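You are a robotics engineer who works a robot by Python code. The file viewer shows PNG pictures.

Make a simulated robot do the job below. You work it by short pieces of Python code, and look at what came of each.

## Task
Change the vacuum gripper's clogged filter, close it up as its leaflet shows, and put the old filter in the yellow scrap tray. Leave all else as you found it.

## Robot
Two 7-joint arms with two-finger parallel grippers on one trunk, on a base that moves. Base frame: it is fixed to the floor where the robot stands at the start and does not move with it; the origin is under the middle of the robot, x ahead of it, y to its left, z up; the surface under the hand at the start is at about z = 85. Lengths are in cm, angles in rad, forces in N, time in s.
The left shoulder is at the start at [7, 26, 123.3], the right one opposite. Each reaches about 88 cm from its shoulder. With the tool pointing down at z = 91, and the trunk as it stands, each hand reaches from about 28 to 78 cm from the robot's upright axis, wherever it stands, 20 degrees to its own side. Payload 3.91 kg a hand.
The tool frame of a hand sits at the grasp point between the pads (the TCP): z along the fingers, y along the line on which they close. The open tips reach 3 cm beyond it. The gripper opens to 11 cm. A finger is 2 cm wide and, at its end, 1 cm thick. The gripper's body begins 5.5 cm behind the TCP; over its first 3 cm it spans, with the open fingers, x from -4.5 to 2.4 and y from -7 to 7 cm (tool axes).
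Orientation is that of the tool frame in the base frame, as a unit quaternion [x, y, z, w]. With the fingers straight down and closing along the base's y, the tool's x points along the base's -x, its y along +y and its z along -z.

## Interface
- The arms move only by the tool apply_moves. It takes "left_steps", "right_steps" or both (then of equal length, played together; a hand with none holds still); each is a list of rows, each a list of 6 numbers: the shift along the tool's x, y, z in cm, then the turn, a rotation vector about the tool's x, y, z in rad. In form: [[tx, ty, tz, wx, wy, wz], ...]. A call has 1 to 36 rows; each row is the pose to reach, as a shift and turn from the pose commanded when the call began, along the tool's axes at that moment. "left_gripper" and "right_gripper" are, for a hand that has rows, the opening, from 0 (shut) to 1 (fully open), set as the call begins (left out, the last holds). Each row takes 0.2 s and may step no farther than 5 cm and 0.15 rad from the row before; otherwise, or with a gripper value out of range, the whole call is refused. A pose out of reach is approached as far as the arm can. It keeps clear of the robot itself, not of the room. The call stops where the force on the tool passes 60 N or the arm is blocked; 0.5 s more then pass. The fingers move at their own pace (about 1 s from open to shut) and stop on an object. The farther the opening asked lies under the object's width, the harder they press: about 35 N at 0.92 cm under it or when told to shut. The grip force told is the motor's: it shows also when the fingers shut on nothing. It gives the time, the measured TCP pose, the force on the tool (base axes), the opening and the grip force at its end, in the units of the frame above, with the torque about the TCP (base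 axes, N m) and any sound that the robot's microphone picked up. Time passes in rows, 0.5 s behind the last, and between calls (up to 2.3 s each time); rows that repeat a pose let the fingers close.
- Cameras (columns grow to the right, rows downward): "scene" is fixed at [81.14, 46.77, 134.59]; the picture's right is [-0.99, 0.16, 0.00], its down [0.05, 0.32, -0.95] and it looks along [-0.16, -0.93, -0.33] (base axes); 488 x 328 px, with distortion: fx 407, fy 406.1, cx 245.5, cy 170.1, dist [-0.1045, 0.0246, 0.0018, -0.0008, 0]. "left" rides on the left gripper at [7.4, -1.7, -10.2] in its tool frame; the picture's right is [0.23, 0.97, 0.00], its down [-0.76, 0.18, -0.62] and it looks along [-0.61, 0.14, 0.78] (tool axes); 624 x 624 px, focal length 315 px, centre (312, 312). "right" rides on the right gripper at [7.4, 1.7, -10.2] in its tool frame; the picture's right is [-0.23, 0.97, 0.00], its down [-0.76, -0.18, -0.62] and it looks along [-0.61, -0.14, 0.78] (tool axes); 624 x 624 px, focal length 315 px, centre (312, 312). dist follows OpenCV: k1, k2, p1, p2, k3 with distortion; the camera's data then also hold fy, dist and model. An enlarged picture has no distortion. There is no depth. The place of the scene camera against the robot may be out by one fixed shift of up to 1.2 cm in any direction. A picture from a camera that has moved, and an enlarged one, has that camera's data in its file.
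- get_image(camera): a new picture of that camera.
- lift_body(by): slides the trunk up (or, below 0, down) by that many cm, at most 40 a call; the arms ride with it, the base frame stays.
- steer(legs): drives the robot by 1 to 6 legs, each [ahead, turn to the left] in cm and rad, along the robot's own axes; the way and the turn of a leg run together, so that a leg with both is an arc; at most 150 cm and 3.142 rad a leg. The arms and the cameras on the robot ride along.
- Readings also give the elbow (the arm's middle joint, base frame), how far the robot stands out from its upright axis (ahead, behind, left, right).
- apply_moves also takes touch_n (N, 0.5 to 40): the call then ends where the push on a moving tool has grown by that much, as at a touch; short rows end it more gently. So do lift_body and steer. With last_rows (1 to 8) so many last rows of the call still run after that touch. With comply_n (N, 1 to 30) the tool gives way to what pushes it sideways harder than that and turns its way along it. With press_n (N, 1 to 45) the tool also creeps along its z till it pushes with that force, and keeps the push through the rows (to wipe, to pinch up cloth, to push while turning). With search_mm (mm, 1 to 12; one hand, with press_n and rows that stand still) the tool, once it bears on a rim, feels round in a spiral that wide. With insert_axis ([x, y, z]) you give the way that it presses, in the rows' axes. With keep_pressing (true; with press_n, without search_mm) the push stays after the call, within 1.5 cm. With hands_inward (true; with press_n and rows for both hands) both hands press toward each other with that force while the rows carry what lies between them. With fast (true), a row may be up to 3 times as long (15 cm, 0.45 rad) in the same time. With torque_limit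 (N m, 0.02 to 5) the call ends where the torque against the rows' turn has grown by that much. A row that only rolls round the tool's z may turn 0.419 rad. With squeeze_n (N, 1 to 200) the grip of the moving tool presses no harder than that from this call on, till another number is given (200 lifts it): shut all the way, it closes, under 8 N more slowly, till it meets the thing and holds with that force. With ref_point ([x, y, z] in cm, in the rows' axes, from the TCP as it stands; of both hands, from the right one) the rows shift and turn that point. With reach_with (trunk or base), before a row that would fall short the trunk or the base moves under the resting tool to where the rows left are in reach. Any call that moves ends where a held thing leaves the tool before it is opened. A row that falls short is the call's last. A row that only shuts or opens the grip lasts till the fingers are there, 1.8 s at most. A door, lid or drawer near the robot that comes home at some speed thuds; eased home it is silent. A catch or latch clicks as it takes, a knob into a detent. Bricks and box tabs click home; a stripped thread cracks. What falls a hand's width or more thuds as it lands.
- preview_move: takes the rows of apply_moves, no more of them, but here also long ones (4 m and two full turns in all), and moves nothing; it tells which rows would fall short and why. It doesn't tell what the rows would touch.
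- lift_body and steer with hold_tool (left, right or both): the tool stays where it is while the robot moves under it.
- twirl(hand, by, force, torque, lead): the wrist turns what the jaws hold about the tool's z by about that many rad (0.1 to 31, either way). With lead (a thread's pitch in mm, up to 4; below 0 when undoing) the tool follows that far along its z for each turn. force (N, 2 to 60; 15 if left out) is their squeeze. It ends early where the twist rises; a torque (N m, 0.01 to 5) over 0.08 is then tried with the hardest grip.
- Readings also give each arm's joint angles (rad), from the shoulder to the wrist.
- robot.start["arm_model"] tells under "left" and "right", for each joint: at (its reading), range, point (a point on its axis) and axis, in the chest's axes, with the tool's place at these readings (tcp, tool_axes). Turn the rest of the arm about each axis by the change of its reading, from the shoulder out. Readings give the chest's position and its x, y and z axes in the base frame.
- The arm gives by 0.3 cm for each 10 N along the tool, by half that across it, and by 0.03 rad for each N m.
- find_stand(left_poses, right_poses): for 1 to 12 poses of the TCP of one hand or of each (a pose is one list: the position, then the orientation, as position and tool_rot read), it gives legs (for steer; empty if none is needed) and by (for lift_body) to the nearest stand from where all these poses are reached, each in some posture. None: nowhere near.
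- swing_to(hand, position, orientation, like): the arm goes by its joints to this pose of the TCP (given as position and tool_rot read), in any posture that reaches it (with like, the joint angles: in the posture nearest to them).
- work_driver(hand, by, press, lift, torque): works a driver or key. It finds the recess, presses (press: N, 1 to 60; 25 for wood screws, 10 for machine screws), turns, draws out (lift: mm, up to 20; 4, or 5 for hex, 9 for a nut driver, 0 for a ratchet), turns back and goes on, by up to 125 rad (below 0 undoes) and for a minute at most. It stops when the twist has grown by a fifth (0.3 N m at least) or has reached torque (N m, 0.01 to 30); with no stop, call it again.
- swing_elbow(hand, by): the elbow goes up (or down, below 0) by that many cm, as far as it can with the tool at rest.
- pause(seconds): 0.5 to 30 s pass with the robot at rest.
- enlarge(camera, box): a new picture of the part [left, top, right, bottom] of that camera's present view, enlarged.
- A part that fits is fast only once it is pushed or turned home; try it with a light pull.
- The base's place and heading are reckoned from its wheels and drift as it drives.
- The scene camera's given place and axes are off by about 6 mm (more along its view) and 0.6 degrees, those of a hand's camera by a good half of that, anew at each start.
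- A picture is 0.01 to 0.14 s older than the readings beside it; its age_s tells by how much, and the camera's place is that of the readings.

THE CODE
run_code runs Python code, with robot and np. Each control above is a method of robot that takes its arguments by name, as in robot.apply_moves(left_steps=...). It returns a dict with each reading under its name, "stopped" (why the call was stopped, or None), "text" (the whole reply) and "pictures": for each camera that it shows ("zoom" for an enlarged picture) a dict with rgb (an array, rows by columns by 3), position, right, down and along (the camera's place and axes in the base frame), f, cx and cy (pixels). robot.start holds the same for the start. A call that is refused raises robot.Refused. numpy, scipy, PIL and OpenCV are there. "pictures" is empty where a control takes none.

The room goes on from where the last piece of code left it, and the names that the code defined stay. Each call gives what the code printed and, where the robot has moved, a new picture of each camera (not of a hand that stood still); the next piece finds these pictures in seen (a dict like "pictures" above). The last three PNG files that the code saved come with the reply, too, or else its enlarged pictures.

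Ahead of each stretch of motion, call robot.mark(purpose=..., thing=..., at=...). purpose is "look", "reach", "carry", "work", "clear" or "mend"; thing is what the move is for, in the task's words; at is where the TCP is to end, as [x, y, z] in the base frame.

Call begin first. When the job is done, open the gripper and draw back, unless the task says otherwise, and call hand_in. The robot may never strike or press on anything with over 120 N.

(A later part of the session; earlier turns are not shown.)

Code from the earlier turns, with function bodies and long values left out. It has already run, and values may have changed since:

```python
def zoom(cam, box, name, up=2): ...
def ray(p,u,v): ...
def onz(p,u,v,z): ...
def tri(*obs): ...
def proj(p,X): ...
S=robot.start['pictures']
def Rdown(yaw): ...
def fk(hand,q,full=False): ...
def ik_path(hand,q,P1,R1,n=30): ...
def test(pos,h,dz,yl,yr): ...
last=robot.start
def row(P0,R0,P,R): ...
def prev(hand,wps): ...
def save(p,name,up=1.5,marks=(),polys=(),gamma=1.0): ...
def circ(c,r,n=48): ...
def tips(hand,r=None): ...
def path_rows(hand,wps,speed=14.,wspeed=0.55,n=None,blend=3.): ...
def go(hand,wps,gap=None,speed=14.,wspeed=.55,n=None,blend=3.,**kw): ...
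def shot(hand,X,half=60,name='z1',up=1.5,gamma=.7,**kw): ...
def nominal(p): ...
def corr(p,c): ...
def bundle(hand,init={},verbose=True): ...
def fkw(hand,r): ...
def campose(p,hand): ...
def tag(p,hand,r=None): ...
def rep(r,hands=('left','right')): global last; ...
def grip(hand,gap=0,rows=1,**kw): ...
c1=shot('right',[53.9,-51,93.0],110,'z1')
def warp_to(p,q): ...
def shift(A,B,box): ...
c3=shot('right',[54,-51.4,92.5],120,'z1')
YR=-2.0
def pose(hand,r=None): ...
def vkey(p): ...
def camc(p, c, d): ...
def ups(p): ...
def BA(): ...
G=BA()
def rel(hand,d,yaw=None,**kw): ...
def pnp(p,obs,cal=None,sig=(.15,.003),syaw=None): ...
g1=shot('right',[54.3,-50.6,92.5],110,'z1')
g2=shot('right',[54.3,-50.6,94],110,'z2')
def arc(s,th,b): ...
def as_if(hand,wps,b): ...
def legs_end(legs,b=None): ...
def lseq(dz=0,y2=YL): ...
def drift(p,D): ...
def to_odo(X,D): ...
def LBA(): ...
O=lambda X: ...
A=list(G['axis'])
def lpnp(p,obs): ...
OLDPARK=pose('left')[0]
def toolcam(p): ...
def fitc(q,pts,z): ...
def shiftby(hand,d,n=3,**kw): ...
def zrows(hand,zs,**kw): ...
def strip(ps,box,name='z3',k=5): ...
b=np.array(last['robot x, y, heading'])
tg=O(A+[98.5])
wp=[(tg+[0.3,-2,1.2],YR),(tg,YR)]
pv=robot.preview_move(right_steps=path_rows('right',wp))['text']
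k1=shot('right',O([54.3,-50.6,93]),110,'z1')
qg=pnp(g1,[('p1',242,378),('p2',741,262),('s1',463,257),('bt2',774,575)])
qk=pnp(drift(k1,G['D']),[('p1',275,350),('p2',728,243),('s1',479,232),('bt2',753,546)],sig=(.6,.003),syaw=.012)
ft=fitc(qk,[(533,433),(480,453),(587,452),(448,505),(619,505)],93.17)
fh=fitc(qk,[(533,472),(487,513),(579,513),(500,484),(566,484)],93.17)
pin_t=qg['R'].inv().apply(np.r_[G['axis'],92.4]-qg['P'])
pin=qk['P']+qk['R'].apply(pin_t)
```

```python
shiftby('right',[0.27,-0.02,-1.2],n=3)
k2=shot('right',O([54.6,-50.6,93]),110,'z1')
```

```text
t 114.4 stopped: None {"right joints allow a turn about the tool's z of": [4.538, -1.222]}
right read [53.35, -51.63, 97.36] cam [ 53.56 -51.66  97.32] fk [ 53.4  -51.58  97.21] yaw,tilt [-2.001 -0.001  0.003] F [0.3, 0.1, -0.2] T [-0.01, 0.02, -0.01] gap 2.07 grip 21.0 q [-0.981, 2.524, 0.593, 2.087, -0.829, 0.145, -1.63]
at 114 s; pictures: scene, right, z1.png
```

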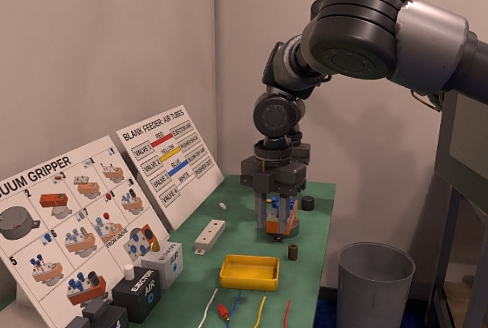

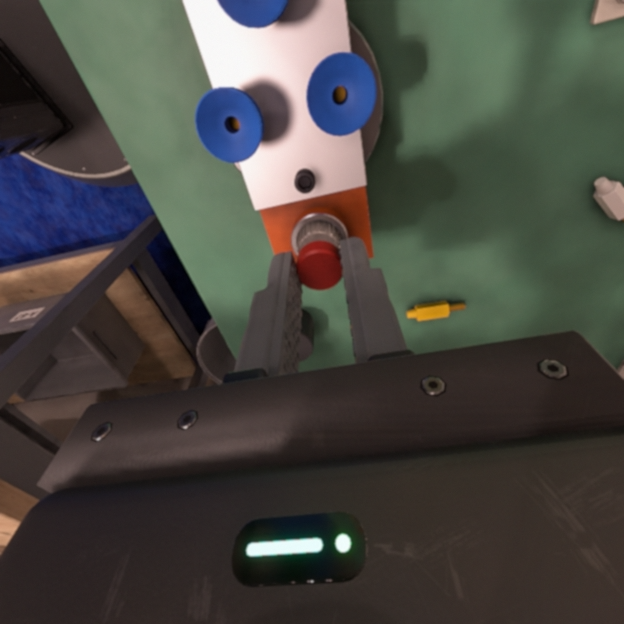

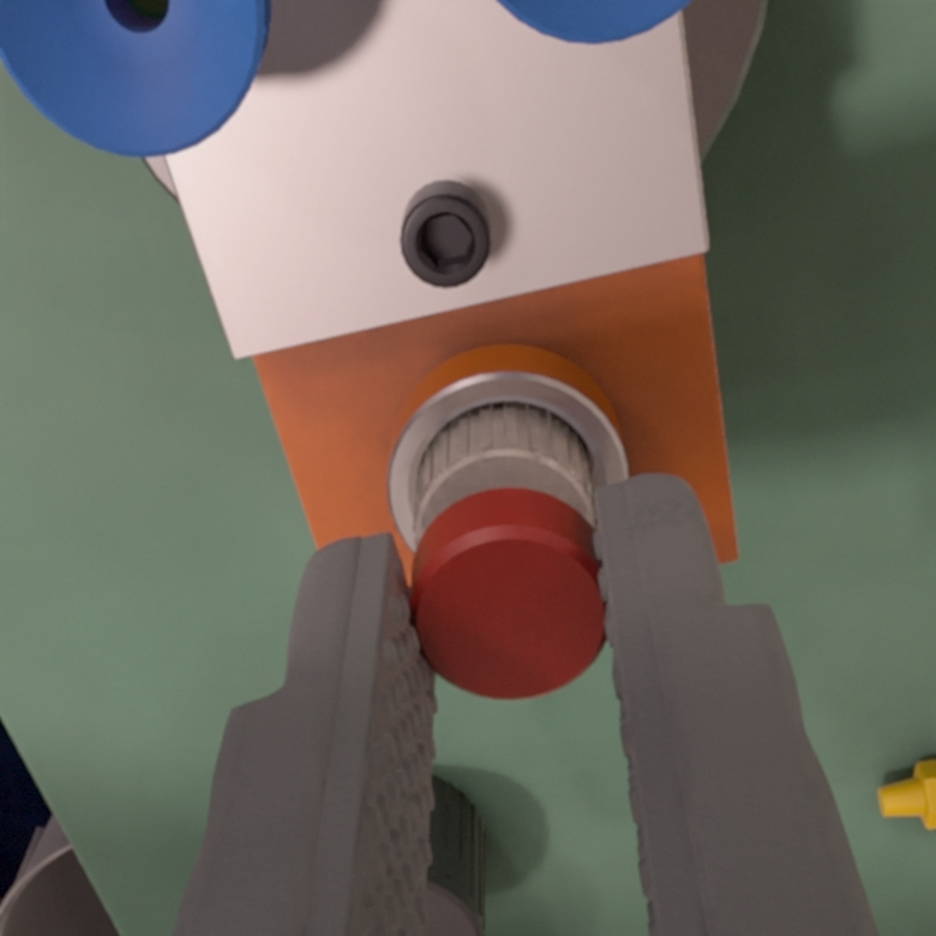

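```python
qk2=pnp(drift(k2,G['D']),[('p1',234,359),('p2',710,250),('s1',446,241),('bt2',739,560)],sig=(.6,.003),syaw=.012)
pin=qk2['P']+qk2['R'].apply([.05,.02,3.9]);print(pin)
d=np.r_[np.array([53.86,-51.41])-pin[:2]];print(d)
assert np.linalg.norm(d)<.2
dz=96.28-qk2['P'][2]-0.4
P,R=pose('right')
rows=[row(P,R,P+np.r_[d*.8,dz*s],R) for s in (.08,.2,.35,.5,.65,.8,.9,1)]
robot.mark(purpose='work',thing='red plug',at=list(P+np.r_[d,dz+.4]))
rep(robot.apply_moves(right_steps=rows,touch_n=8),('right',))
k3=shot('right',O([54.6,-50.6,93]),110,'z1')
```

```text
pnp P [ 53.85 -51.51  97.27] tip [ 53.86 -51.5   94.27] d [-0.307 -0.168 -0.025 -0.001 -0.001  0.01 ] max 1.3
[ 53.89851447 -51.45935442  93.36714674]
[-0.03851447  0.04935442]
t 116.9 stopped: stopped in row 8 (right hand): the force on the tool changed by as much as was asked; the commanded pose now lies on the row's line, as far along as the tool got {"right joints allow a turn about the tool's z of": [4.538, -1.222], 'stopped in row 8 (right hand)': "the force on the tool changed by as much as was asked; the commanded pose now lies on the row's line, as far along as the tool got"}
right read [53.59, -51.62, 96.34] cam [ 53.63 -51.71  96.28] fk [ 53.45 -51.61  96.26] yaw,tilt [-2.    -0.002  0.003] F [0.1, -0.7, 0.4] T [-0.05, 0.01, 0.0] gap 2.07 grip 20.7 q [-1.005, 2.527, 0.588, 2.079, -0.817, 0.124, -1.634]
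at 117 s; pictures: scene, right, z1.png
```

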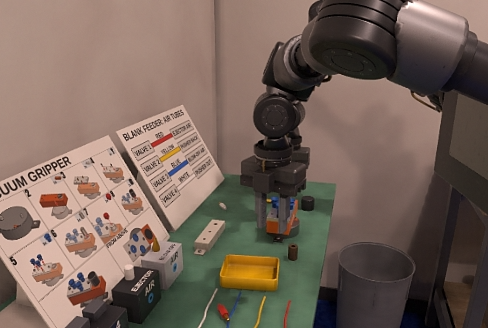

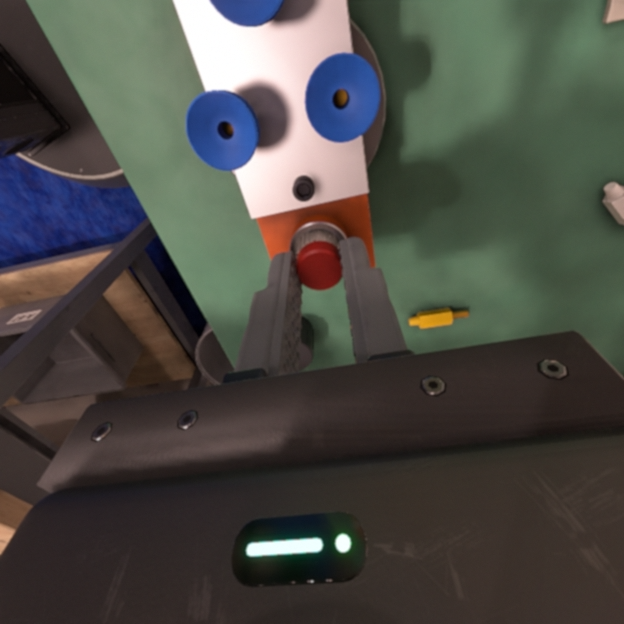

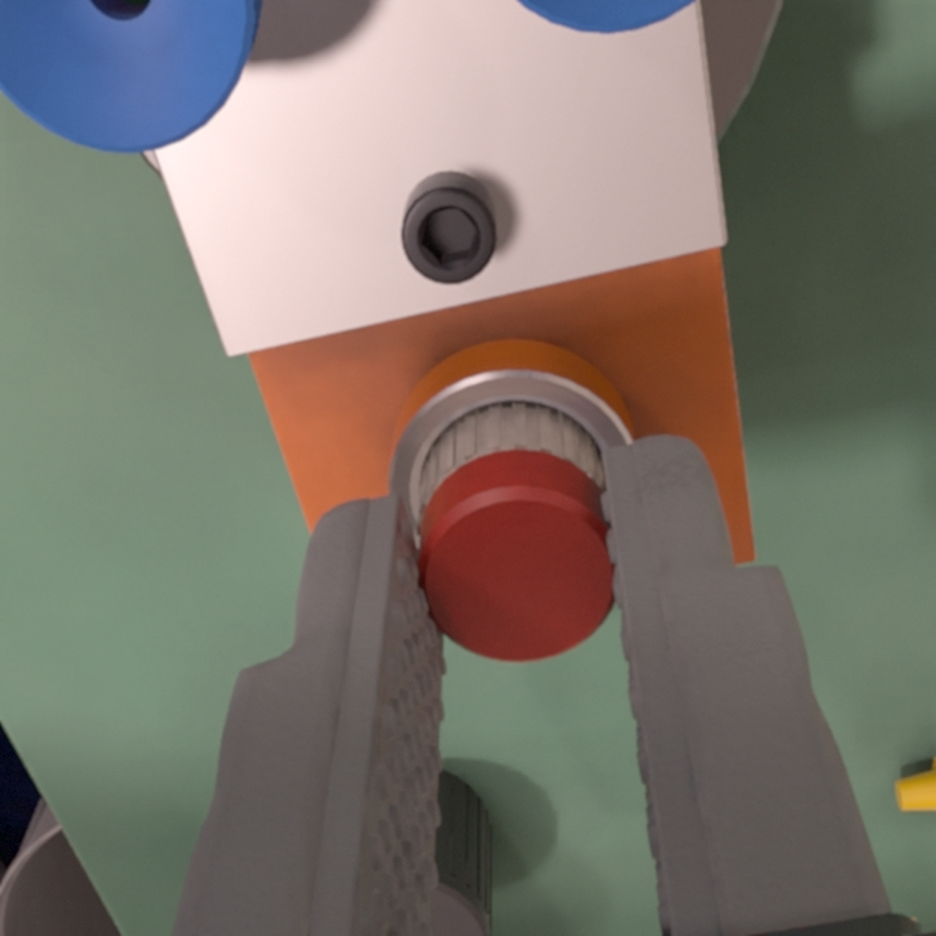

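```python
qk3=pnp(drift(k3,G['D']),[('p1',227,357),('p2',728,243),('s1',449,235),('bt2',756,561)],sig=(.6,.003),syaw=.012)
assert abs(qk3['P'][2]-96.28)<.12
D2=G['D']+np.array([-.36,-.12,0,.008]);O2=lambda X: to_odo(X,D2)
robot.mark(purpose='clear',thing='red plug',at=list(O2(A+[99.5])))
grip('right',3.2)
cp=O2([45.02,-59.42,89.55]);YC=-1.6
robot.mark(purpose='reach',thing='filter cap',at=list(cp))
P=pose('right')[0]
go('right',[(P+[0,0,3.2],YR)],gap=5.2,n=3)
k4=shot('right',O2([54.3,-50.6,92.5]),100,'z1')
```

```text
pnp P [ 53.89 -51.51  96.25] tip [ 53.9  -51.5   93.25] d [-0.341 -0.126  0.004 -0.001 -0.001  0.007] max 1.3
t 117.5 stopped: None {'left_mean force': [0.09, 0.24, -0.6], 'right_mean force': [-0.04, 0.05, 0.31], "right joints allow a turn about the tool's z of": [4.538, -1.222]}
right read [53.49, -51.62, 96.24] cam [ 53.62 -51.63  96.28] fk [ 53.51 -51.42  96.22] yaw,tilt [-2.    -0.003  0.002] F [0.5, 1.0, 0.4] T [0.0, 0.01, 0.01] gap 3.18 grip 0.0 q [-1.007, 2.531, 0.59, 2.079, -0.815, 0.124, -1.632]
t 118.6 stopped: None {"right joints allow a turn about the tool's z of": [4.538, -1.396]}
right read [53.36, -51.68, 99.35] cam [ 53.53 -51.74  99.49] fk [ 53.54 -51.68  99.4 ] yaw,tilt [-2.    -0.003  0.002] F [0.2, 1.0, 0.4] T [-0.03, -0.03, -0.01] gap 5.15 grip 0.0 q [-0.953, 2.491, 0.654, 2.096, -0.904, 0.182, -1.635]
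at 119 s; pictures: scene, right, z1.png
```

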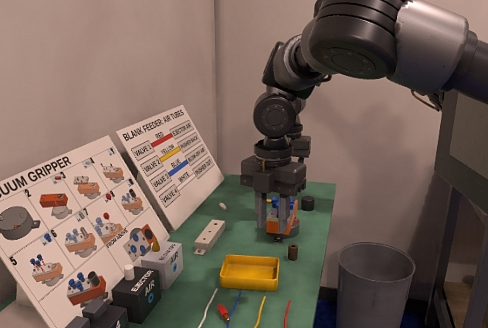

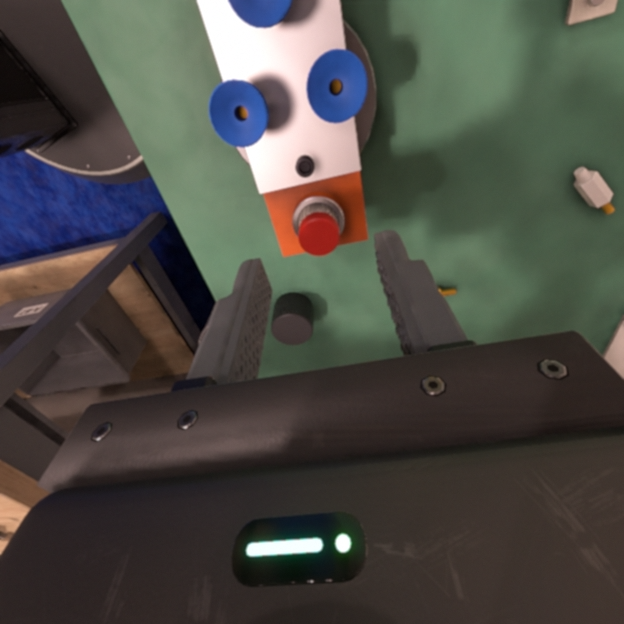

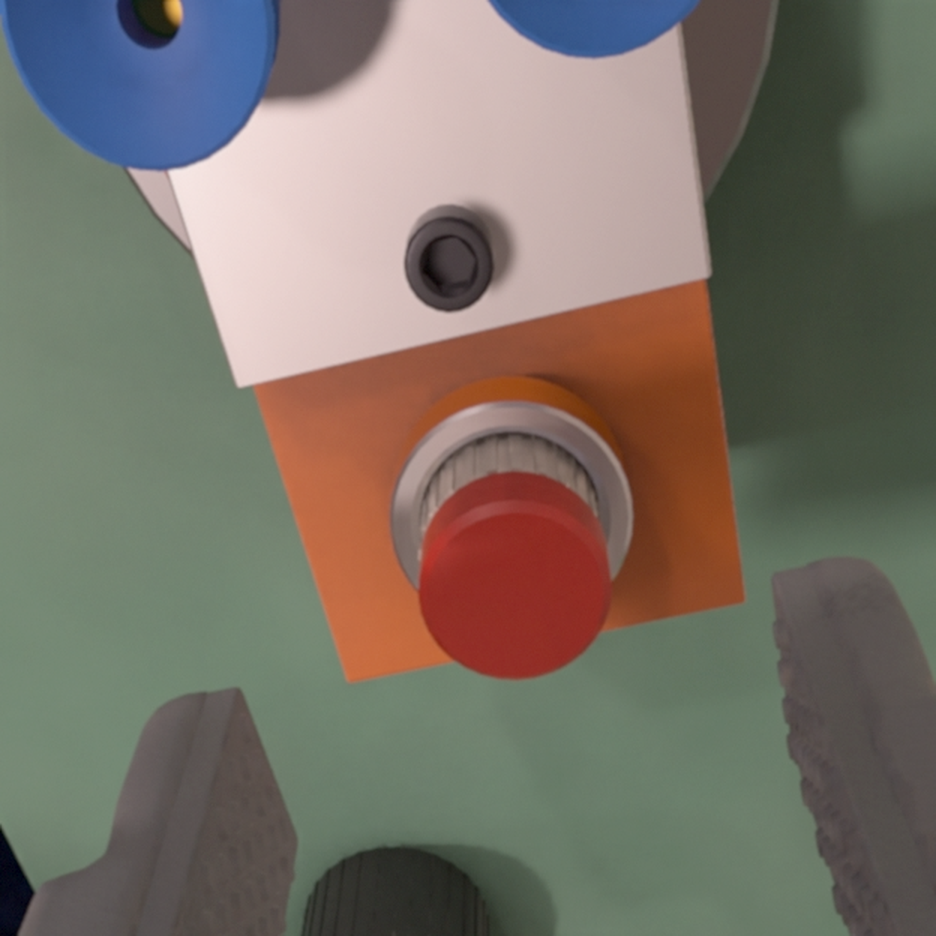

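```python
q4=pnp(drift(k4,D2),[('p1',237,388),('p2',712,275),('s1',449,264),('bt2',746,601),('bt1',346,683)])
print('plug top',fitc(q4,[(419,592),(611,590),(515,679),(513,502),(447,655),(584,651)],93.93))
wp=[(cp+[0.8,0.8,8.5],YC),(cp+[0,0,3.0],YC)]
pv=robot.preview_move(right_steps=path_rows('right',wp))['text'];print(pv)
go('right',wp)
m1=shot('right',cp+[0,0,-2],110,'z1')
```

```text
pnp P [ 53.8  -51.62  99.37] tip [ 53.81 -51.61  96.37] d [ 0.029 -0.072 -0.097 -0.001 -0.001  0.   ] max 1.2
plug top [ 53.903 -51.466   1.09 ]
every row is in reach
t 120.7 stopped: None {"right joints allow a turn about the tool's z of": [5.236, -0.698]}
right read [44.47, -59.29, 92.61] cam [ 44.58 -59.46  92.69] fk [ 44.4  -59.27  92.6 ] yaw,tilt [-1.601  0.005 -0.007] F [0.0, 0.1, 0.5] T [0.01, 0.01, -0.02] gap 5.15 grip 0.0 q [-0.976, 2.213, 0.456, 2.199, -0.885, -0.049, -2.26]
at 121 s; pictures: scene, right, z1.png
```

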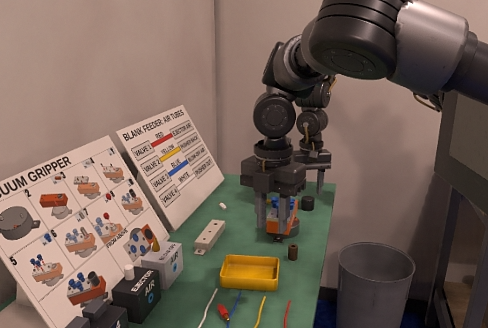

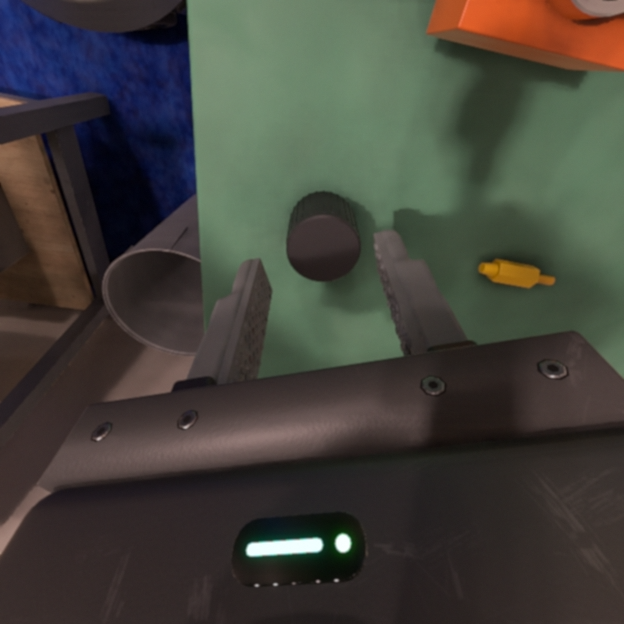

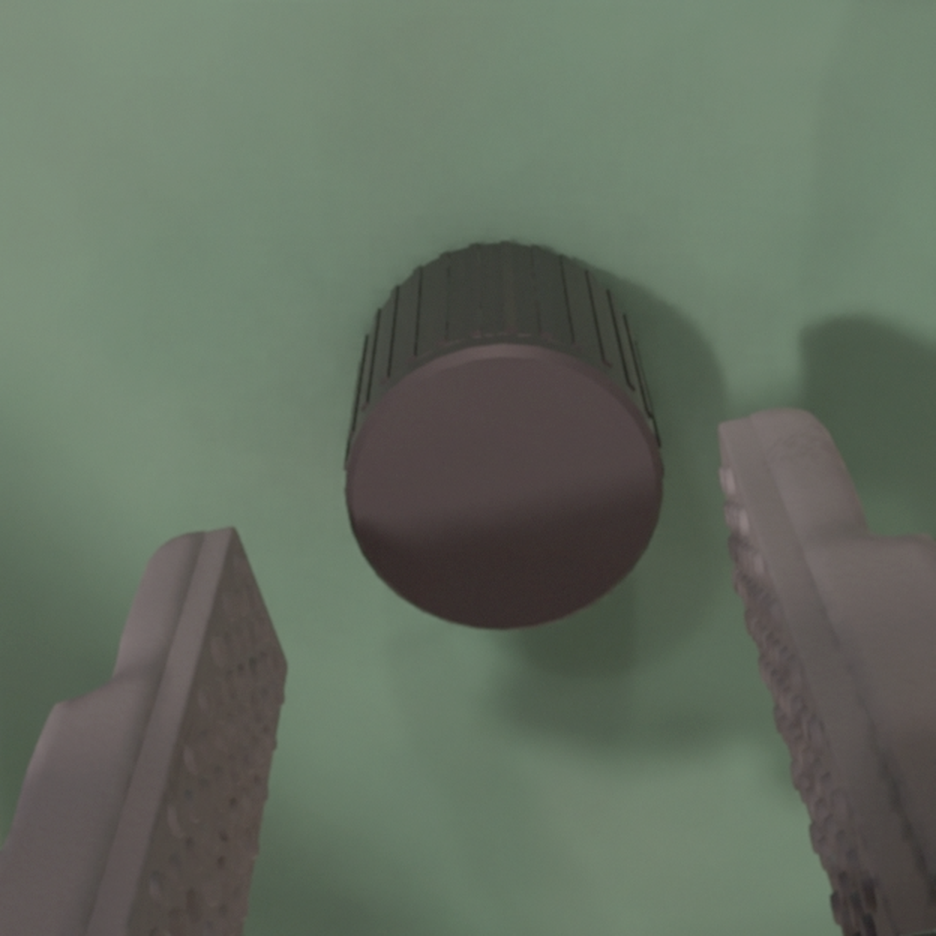

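```python
print('ref',fitc(toolcam(c3),[(330,585),(665,585),(497,729),(498,442)],1.2),fitc(toolcam(c1),[(307,515),(671,510),(489,665),(489,349)],1.2))
P,R=pose('right');zt=1.2+P[2]-89.56
for z in (zt-.15,zt,zt+.15): print(round(z,2),fitc(toolcam(m1),[(346,487),(663,482),(503,629),(504,343),(390,588),(618,583)],z))
c=fitc(toolcam(m1),[(346,487),(663,482),(503,629),(504,343),(390,588),(618,583)],zt)
Cw=P+R.apply([c[0],c[1],zt]);print(P,Cw)
go('right',[([Cw[0],Cw[1],89.6],YC)],n=5)
m2=shot('right',cp+[0,0,-2.5],120,'z1')
```

```text
ref [0.093 0.011 1.857] [-0.023  0.002  1.876]
4.13 [0.059 0.204 1.863]
4.28 [-0.02   0.191  1.883]
4.43 [-0.098  0.179  1.902]
[ 44.58233256 -59.3611731   92.64048728] [ 44.75115269 -59.4182951   88.35940223]
t 122.3 stopped: None {"right joints allow a turn about the tool's z of": [5.236, -0.698]}
right read [44.89, -59.59, 89.57] cam [ 44.99 -59.67  89.78] fk [ 44.81 -59.54  89.7 ] yaw,tilt [-1.603  0.005  0.003] F [0.0, -0.5, 0.5] T [-0.02, -0.02, -0.04] gap 5.15 grip 0.0 q [-1.056, 2.244, 0.414, 2.142, -0.784, -0.082, -2.295]
at 122 s; pictures: scene, right, z1.png
```

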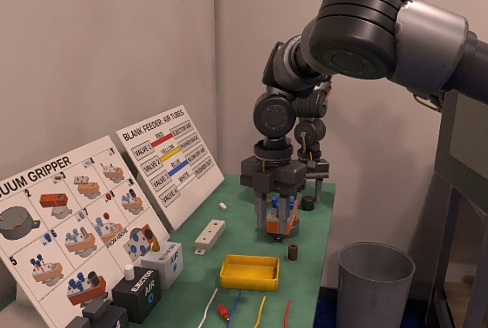

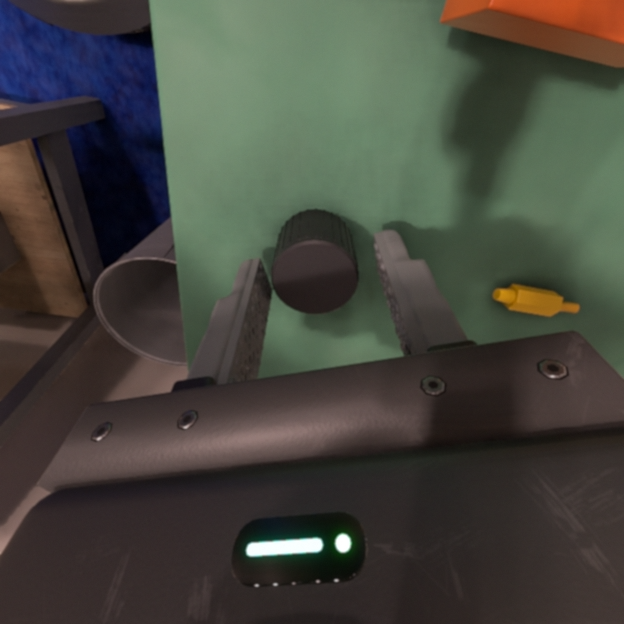

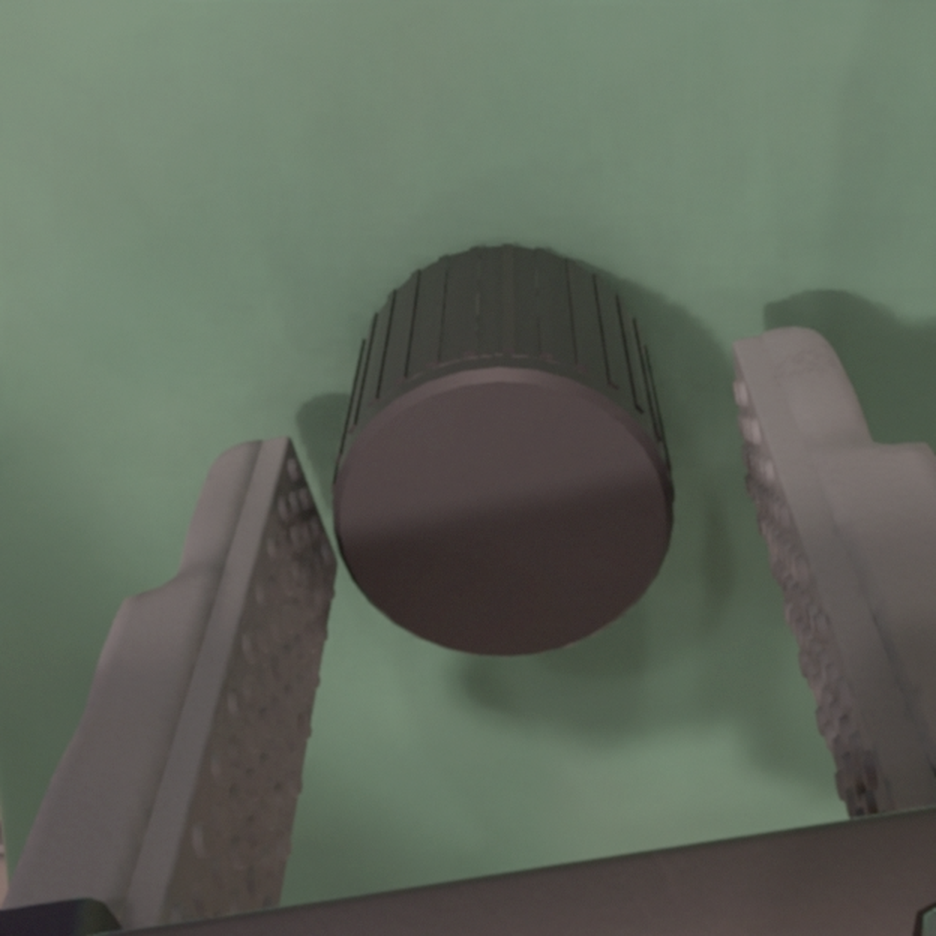

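```python
P,R=pose('right');zt=1.2+P[2]-89.56
c=fitc(toolcam(m2),[(334,512),(673,508),(505,657),(503,366),(383,614),(626,610)],zt);print(zt,c)
rep(robot.apply_moves(right_steps=[[c[0]*.8,c[1]*.7,0.03,0,0,0]]*4,right_gripper=0,squeeze_n=28),('right',))
if last['right_grasp_force']<15: grip('right',0)
m3=shot('right',cp+[0,0,-2.5],120,'z1')
ZG=pose('right')[0][2]
ax=O2(A+[99.6])
robot.mark(purpose='carry',thing='filter cap',at=[ax[0],ax[1],96.5])
P=pose('right')[0]
wp=[(P+[0,0,11],YC),(ax+[-1,-1,2.5],YC),(ax,YC)]
pv=robot.preview_move(right_steps=path_rows('right',wp))['text'];print(pv)
assert 'every' in pv
go('right',wp)
m4=shot('right',O2([54.2,-50.4,94]),120,'z2')
```

```text
1.3303730160155993 [ 0.217 -0.205  1.879]
t 123.2 stopped: None {'left_mean force': [-0.05, -0.12, 0.01], 'right_mean force': [0.3, 0.09, 1.09], "right joints allow a turn about the tool's z of": [5.236, -0.698]}
right read [44.73, -59.46, 89.65] cam [ 44.8  -59.61  89.57] fk [ 44.77 -59.43  89.57] yaw,tilt [-1.601  0.005  0.002] F [-0.1, -0.2, 0.4] T [0.0, -0.03, 0.02] gap 3.69 grip 26.4 q [-1.061, 2.246, 0.415, 2.145, -0.782, -0.089, -2.292]
every row is in reach
t 125.9 stopped: None {"right joints allow a turn about the tool's z of": [5.061, -0.873]}
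right read [53.06, -51.52, 99.65] cam [ 53.36 -51.64  99.75] fk [ 53.22 -51.51  99.65] yaw,tilt [-1.602 -0.004  0.002] F [0.6, -0.3, -0.1] T [0.0, 0.01, 0.03] gap 3.69 grip 26.4 q [-0.939, 2.494, 0.644, 2.11, -0.894, 0.182, -2.021]
at 126 s; pictures: scene, right, z1.png, z2.png
```

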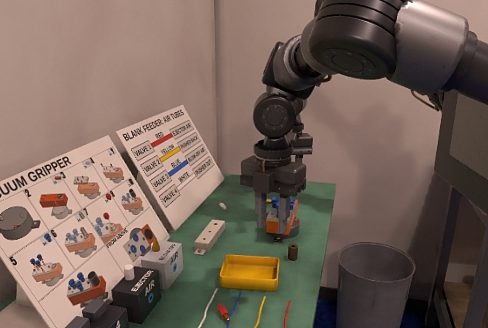

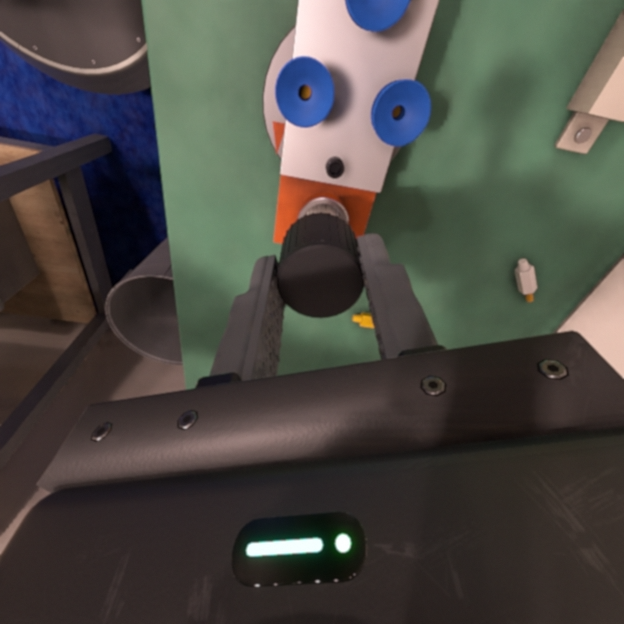

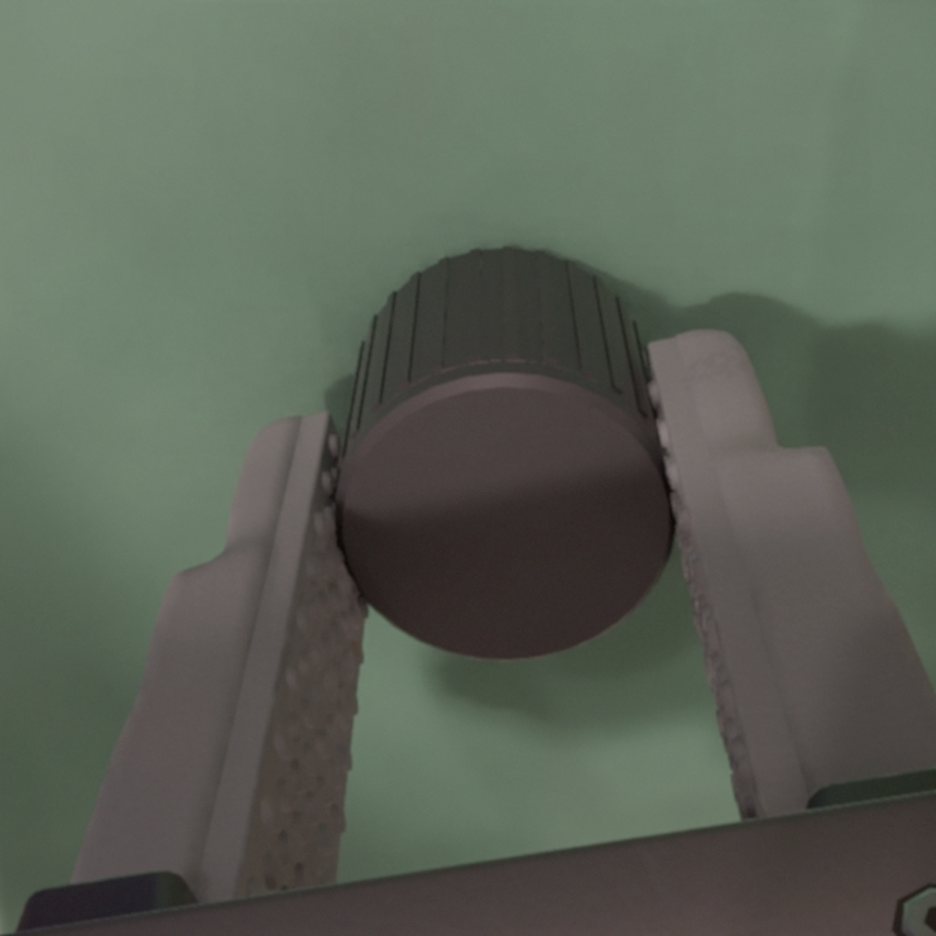

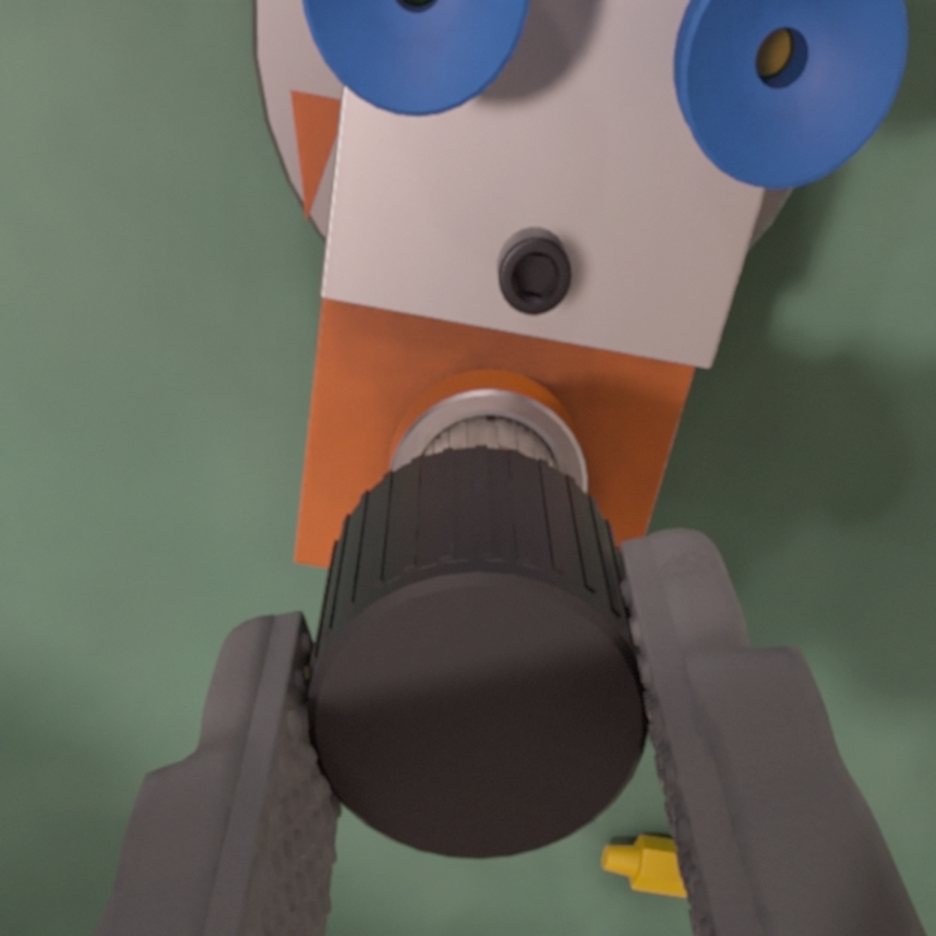

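```python
q=pnp(drift(m4,D2),[('p1',321,296),('p2',712,369),('s1',535,276),('bt1',293,562)])
ct=fitc(toolcam(m4),[(309,715),(646,715),(477,858),(478,572),(358,815),(598,813)],1.22);print('cap in tool',ct)
col=fitc(q,[(490,389),(430,407),(550,410),(392,468),(587,475)],92.17);print('collar',col)
B=q['P']+q['R'].apply([ct[0],ct[1],4.5]);print(B)
d=np.r_[G['axis']-B[:2],97.0-q['P'][2]];print(d)
assert np.linalg.norm(d[:2])<.6
P,R=pose('right')
rep(robot.apply_moves(right_steps=[row(P,R,P+np.r_[d[:2]*.85,d[2]*s],R) for s in (.15,.4,.65,.87,1)],touch_n=4),('right',))
m5=shot('right',O2([54.2,-50.4,93]),120,'z2')
```

```text
pnp P [ 53.65 -51.42  99.63] tip [ 53.67 -51.41  96.63] d [ 0.046  0.027 -0.09  -0.     0.     0.001] max 0.7
cap in tool [ 0.031 -0.004  1.865]
collar [ 53.963 -51.341   1.471]
[ 53.67106564 -51.3794062   95.13302449]
[ 0.27295093 -0.00978398 -2.63291588]
t 127.4 stopped: None {"right joints allow a turn about the tool's z of": [5.061, -0.873]}
right read [53.56, -51.39, 97.04] cam [ 53.74 -51.48  97.15] fk [ 53.69 -51.32  97.06] yaw,tilt [-1.602 -0.003  0.001] F [-0.1, 0.0, 0.0] T [0.02, 0.02, -0.03] gap 3.69 grip 26.4 q [-1.007, 2.512, 0.634, 2.082, -0.86, 0.133, -2.03]
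at 127 s; pictures: scene, right, z2.png
```

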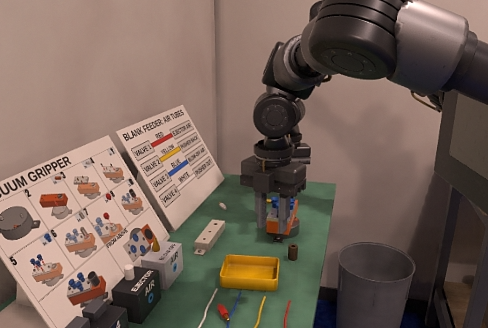

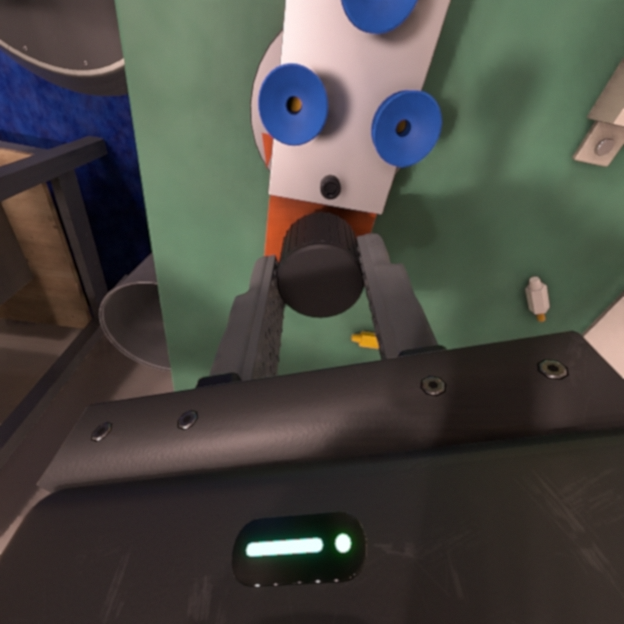

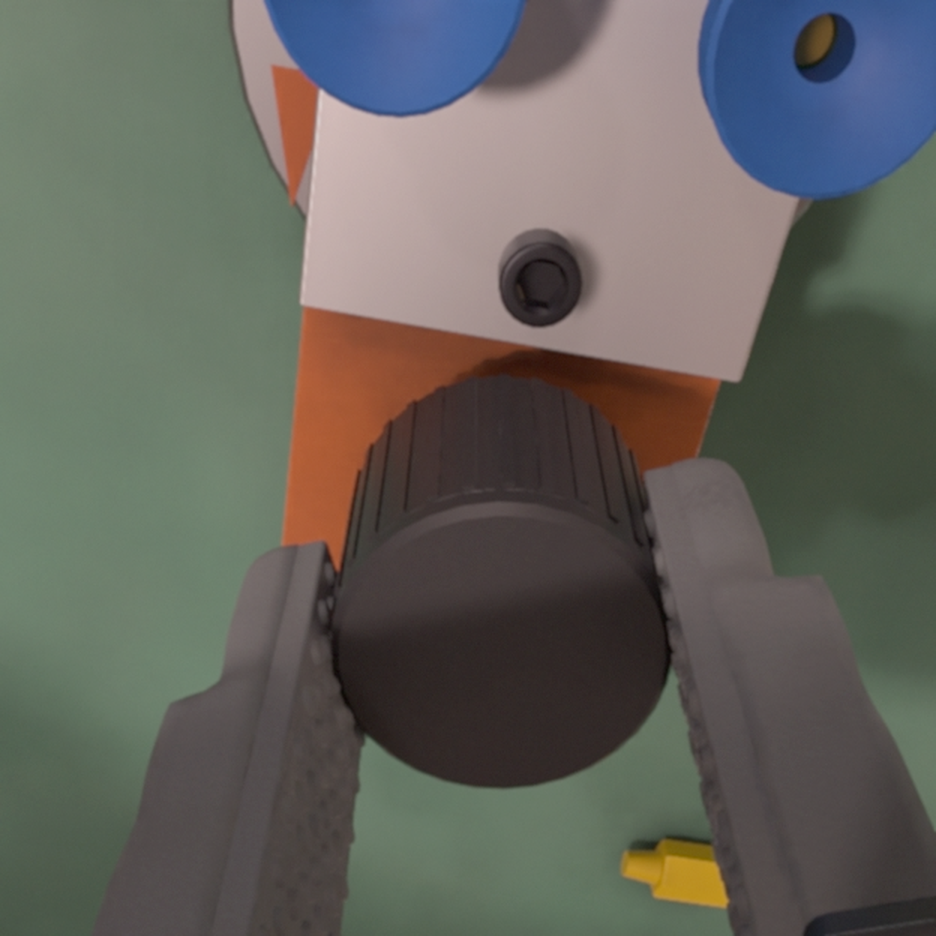

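```python
q=pnp(drift(m5,D2),[('p1',300,304),('p2',742,382),('s1',541,284)])
B=q['P']+q['R'].apply([ct[0],ct[1],4.5]);d=G['axis']-B[:2];print(B,d)
assert np.linalg.norm(d)<.3
P,R=pose('right')
rep(robot.apply_moves(right_steps=[row(P,R,P+np.r_[d*.8,-z],R) for z in (.1,.22,.34,.46,.58,.7,.82,.94)],touch_n=4),('right',))
m6=shot('right',O2([54.2,-50.4,93]),120,'z2')
```

```text
pnp P [ 54.03 -51.32  97.  ] tip [ 54.04 -51.32  94.  ] d [ 0.052 -0.044 -0.12  -0.     0.     0.   ] max 1.0
[ 54.04554681 -51.28879544  92.49684328] [-0.10153024 -0.10039475]
t 129.4 stopped: stopped in row 7 (right hand): the force on the tool changed by as much as was asked; the commanded pose now lies on the row's line, as far along as the tool got {"right joints allow a turn about the tool's z of": [5.061, -0.873], 'stopped in row 7 (right hand)': "the force on the tool changed by as much as was asked; the commanded pose now lies on the row's line, as far along as the tool got"}
right read [53.53, -51.64, 96.33] cam [ 53.65 -51.66  96.44] fk [ 53.59 -51.52  96.42] yaw,tilt [-1.6    0.001  0.005] F [0.6, -0.5, 0.3] T [0.06, 0.17, 0.01] gap 3.69 grip 26.7 q [-1.021, 2.51, 0.627, 2.075, -0.853, 0.126, -2.037]
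at 129 s; pictures: scene, right, z2.png
```

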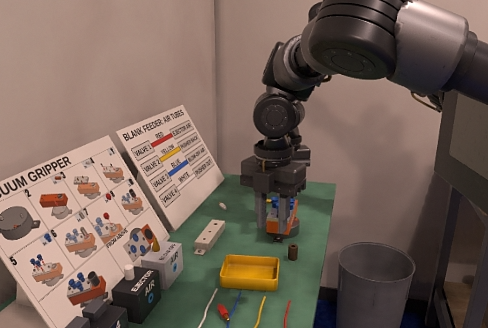

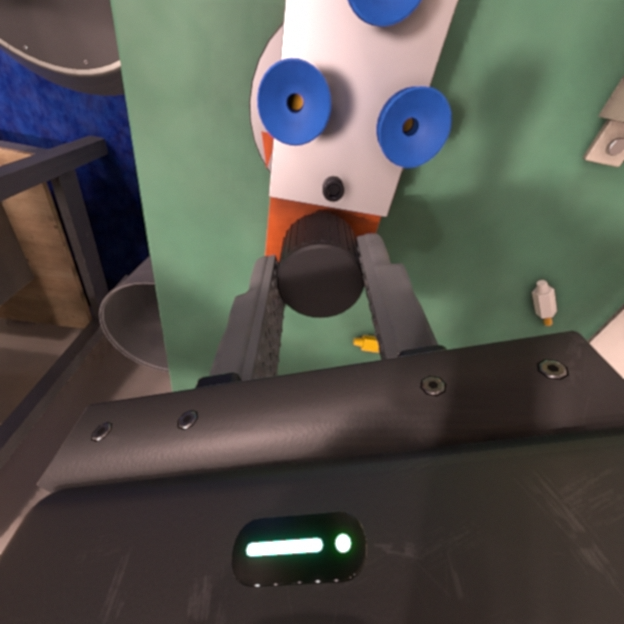

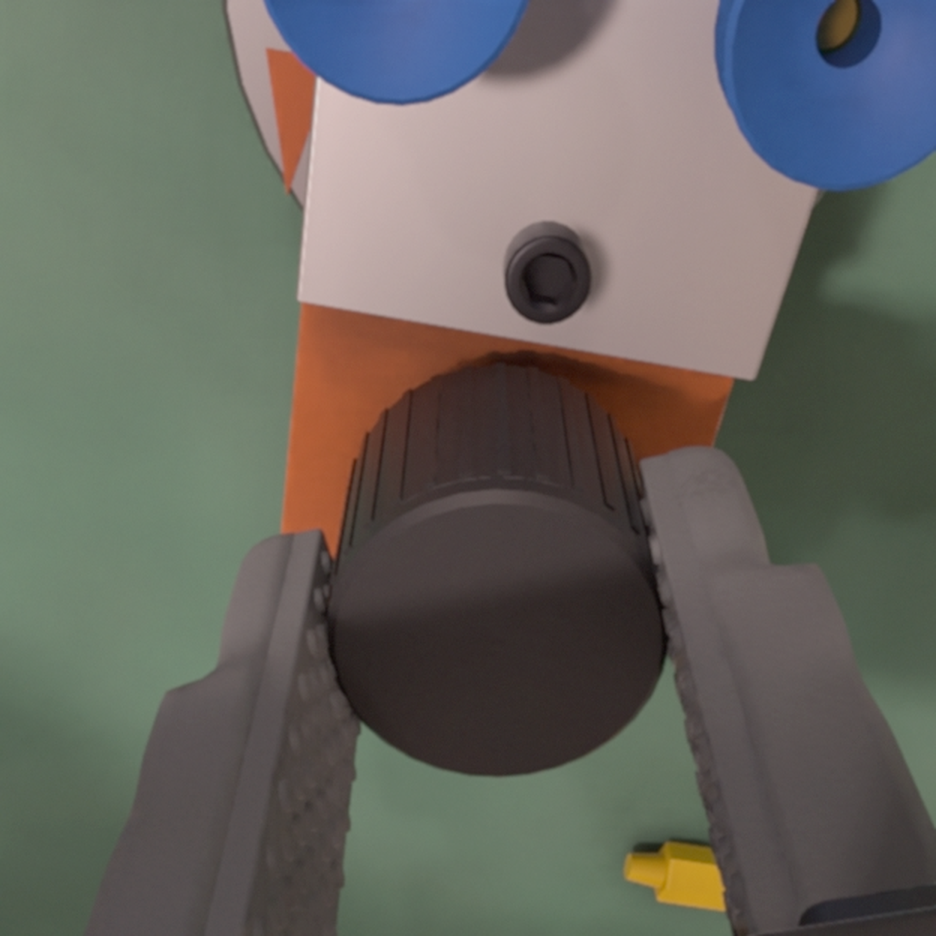

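```python
q=pnp(drift(m6,D2),[('p1',298,301),('p2',756,381),('s1',548,280)])
robot.mark(purpose='work',thing='filter cap',at=list(O2(A+[95.75])))
n=14
rep(robot.apply_moves(right_steps=[[0,0,0.12+0.19*(i+1)/n,0,0,4.8*(i+1)/n] for i in range(n)],torque_limit=0.4),('right',))
m7=shot('right',O2([53.9,-51.4,93]),120,'z2')
```

```text
pnp P [ 53.93 -51.42  96.36] tip [ 53.93 -51.41  93.36] d [ 0.041  0.039 -0.049 -0.    -0.    -0.001] max 0.4
t 132.6 stopped: None {"right joints allow a turn about the tool's z of": [0.175, -5.76]}
right read [53.43, -51.54, 96.22] cam [ 53.61 -51.55  96.29] fk [ 53.48 -51.58  96.31] yaw,tilt [-0.119 -0.003 -0.002] F [0.2, 1.7, 3.6] T [-0.24, 0.09, 0.07] gap 3.69 grip 26.3 q [-1.122, 2.428, 0.824, 2.07, -1.031, 0.091, 2.74]
at 133 s; pictures: scene, right, z2.png
```

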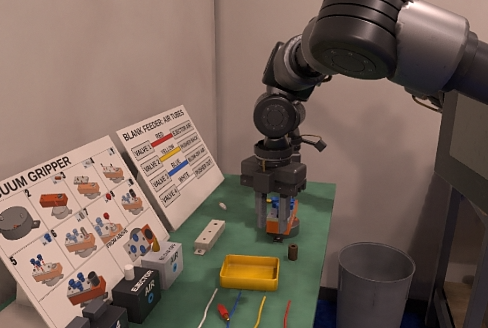

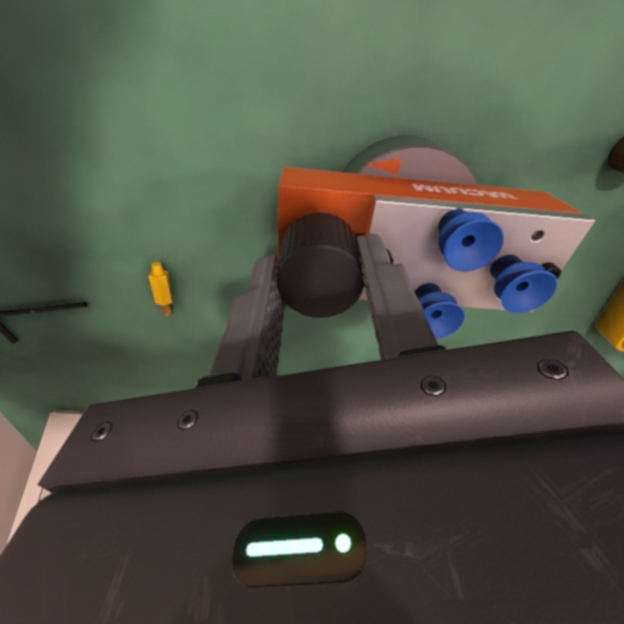

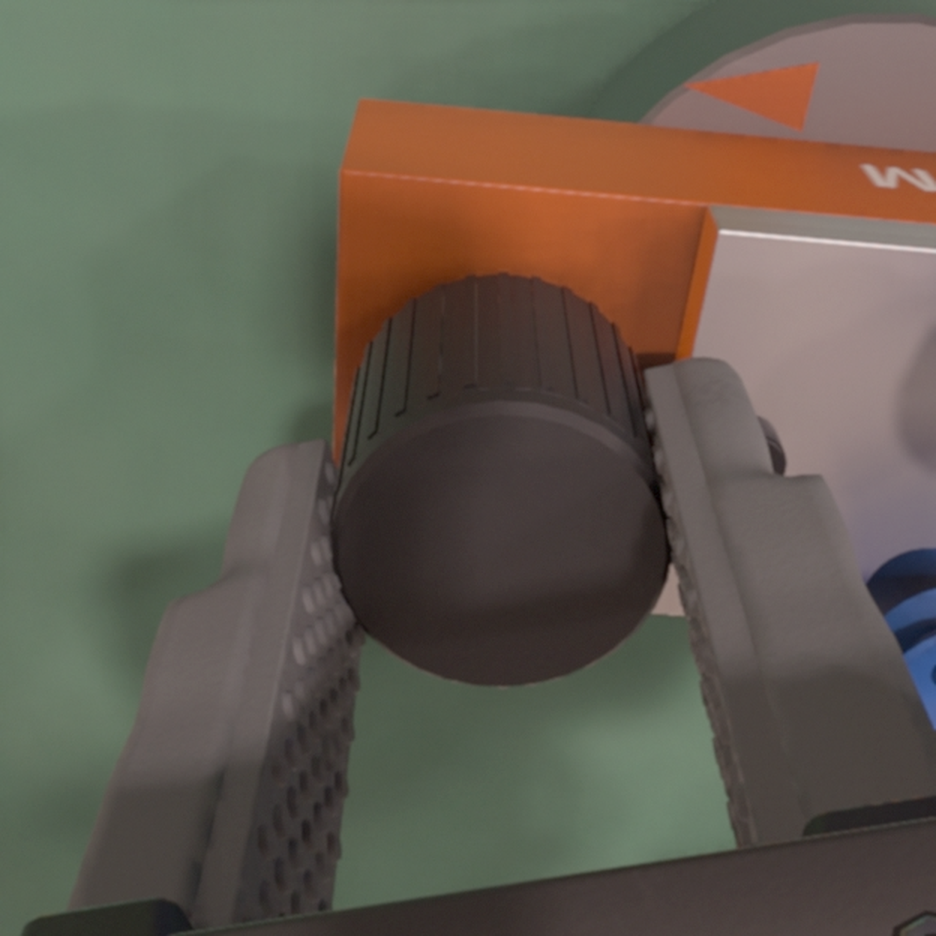

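```python
q=pnp(drift(m7,D2),[('p1',718,229),('bb1',359,98),('bt1',340,169),('t0',684,85),('t1',820,62),('t2',802,131)])
assert q['P'][2]<96.28
def stroke(a=5.2,up=0.15,lim=0.35):
    grip('right',4.7)
    n=int(np.ceil(a/.4))
    rep(robot.apply_moves(right_steps=[[0,0,-up*(i+1)/n,0,0,-a*(i+1)/n] for i in range(n)]),('right',))
    grip('right',0)
    assert np.linalg.norm(last['right_ft_force'])<9
    n=int(np.ceil(a/.3))
    return rep(robot.apply_moves(right_steps=[[0,0,a*.25/2/np.pi*(i+1)/n,0,0,a*(i+1)/n] for i in range(n)],torque_limit=lim),('right',))
r=stroke(up=0.25)
m8=shot('right',O2([53.9,-51.4,93]),120,'z2')
```

```text
pnp P [ 53.96 -51.4   96.23] tip [ 53.96 -51.41  93.23] d [ 0.114 -0.048 -0.027 -0.001  0.001 -0.002] max 1.3
t 133.3 stopped: None {'left_mean force': [-0.09, 0.21, -0.07], 'right_mean force': [0.27, 0.58, 1.13], "right joints allow a turn about the tool's z of": [0.175, -5.76]}
right read [53.52, -51.55, 96.14] cam [ 53.67 -51.72  96.07] fk [ 53.45 -51.62  96.14] yaw,tilt [-0.119 -0.004  0.007] F [-0.6, -0.4, 0.8] T [0.03, 0.01, 0.01] gap 4.66 grip 0.0 q [-1.126, 2.423, 0.824, 2.068, -1.026, 0.091, 2.735]
t 136.3 stopped: None {"right joints allow a turn about the tool's z of": [5.411, -0.524]}
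right read [53.6, -51.61, 96.45] cam [ 53.83 -51.51  96.49] fk [ 53.58 -51.42  96.52] yaw,tilt [-1.196 -0.005  0.002] F [-0.2, 0.6, 0.6] T [-0.01, 0.02, 0.0] gap 4.66 grip 0.1 q [-1.007, 2.527, 0.595, 2.079, -0.819, 0.122, -2.436]
t 137.2 stopped: None {'left_mean force': [0.02, 0.16, 0.09], 'right_mean force': [-1.18, -1.41, 0.63], "right joints allow a turn about the tool's z of": [5.411, -0.524]}
right read [53.56, -51.64, 96.4] cam [ 53.78 -51.57  96.47] fk [ 53.47 -51.53  96.4 ] yaw,tilt [-1.196 -0.004  0.001] F [-1.0, -2.7, 0.4] T [0.01, 0.01, 0.03] gap 3.67 grip 27.6 q [-1.009, 2.529, 0.593, 2.077, -0.82, 0.124, -2.435]
t 141.3 stopped: None {"right joints allow a turn about the tool's z of": [0.175, -5.76]}
right read [53.64, -51.58, 96.32] cam [ 53.8  -51.53  96.19] fk [ 53.5  -51.58  96.19] yaw,tilt [-0.12  -0.004  0.001] F [-0.3, -0.5, 5.2] T [-0.08, 0.11, -0.01] gap 3.67 grip 27.7 q [-1.126, 2.426, 0.826, 2.065, -1.03, 0.093, 2.737]
at 141 s; pictures: scene, z2.png
```

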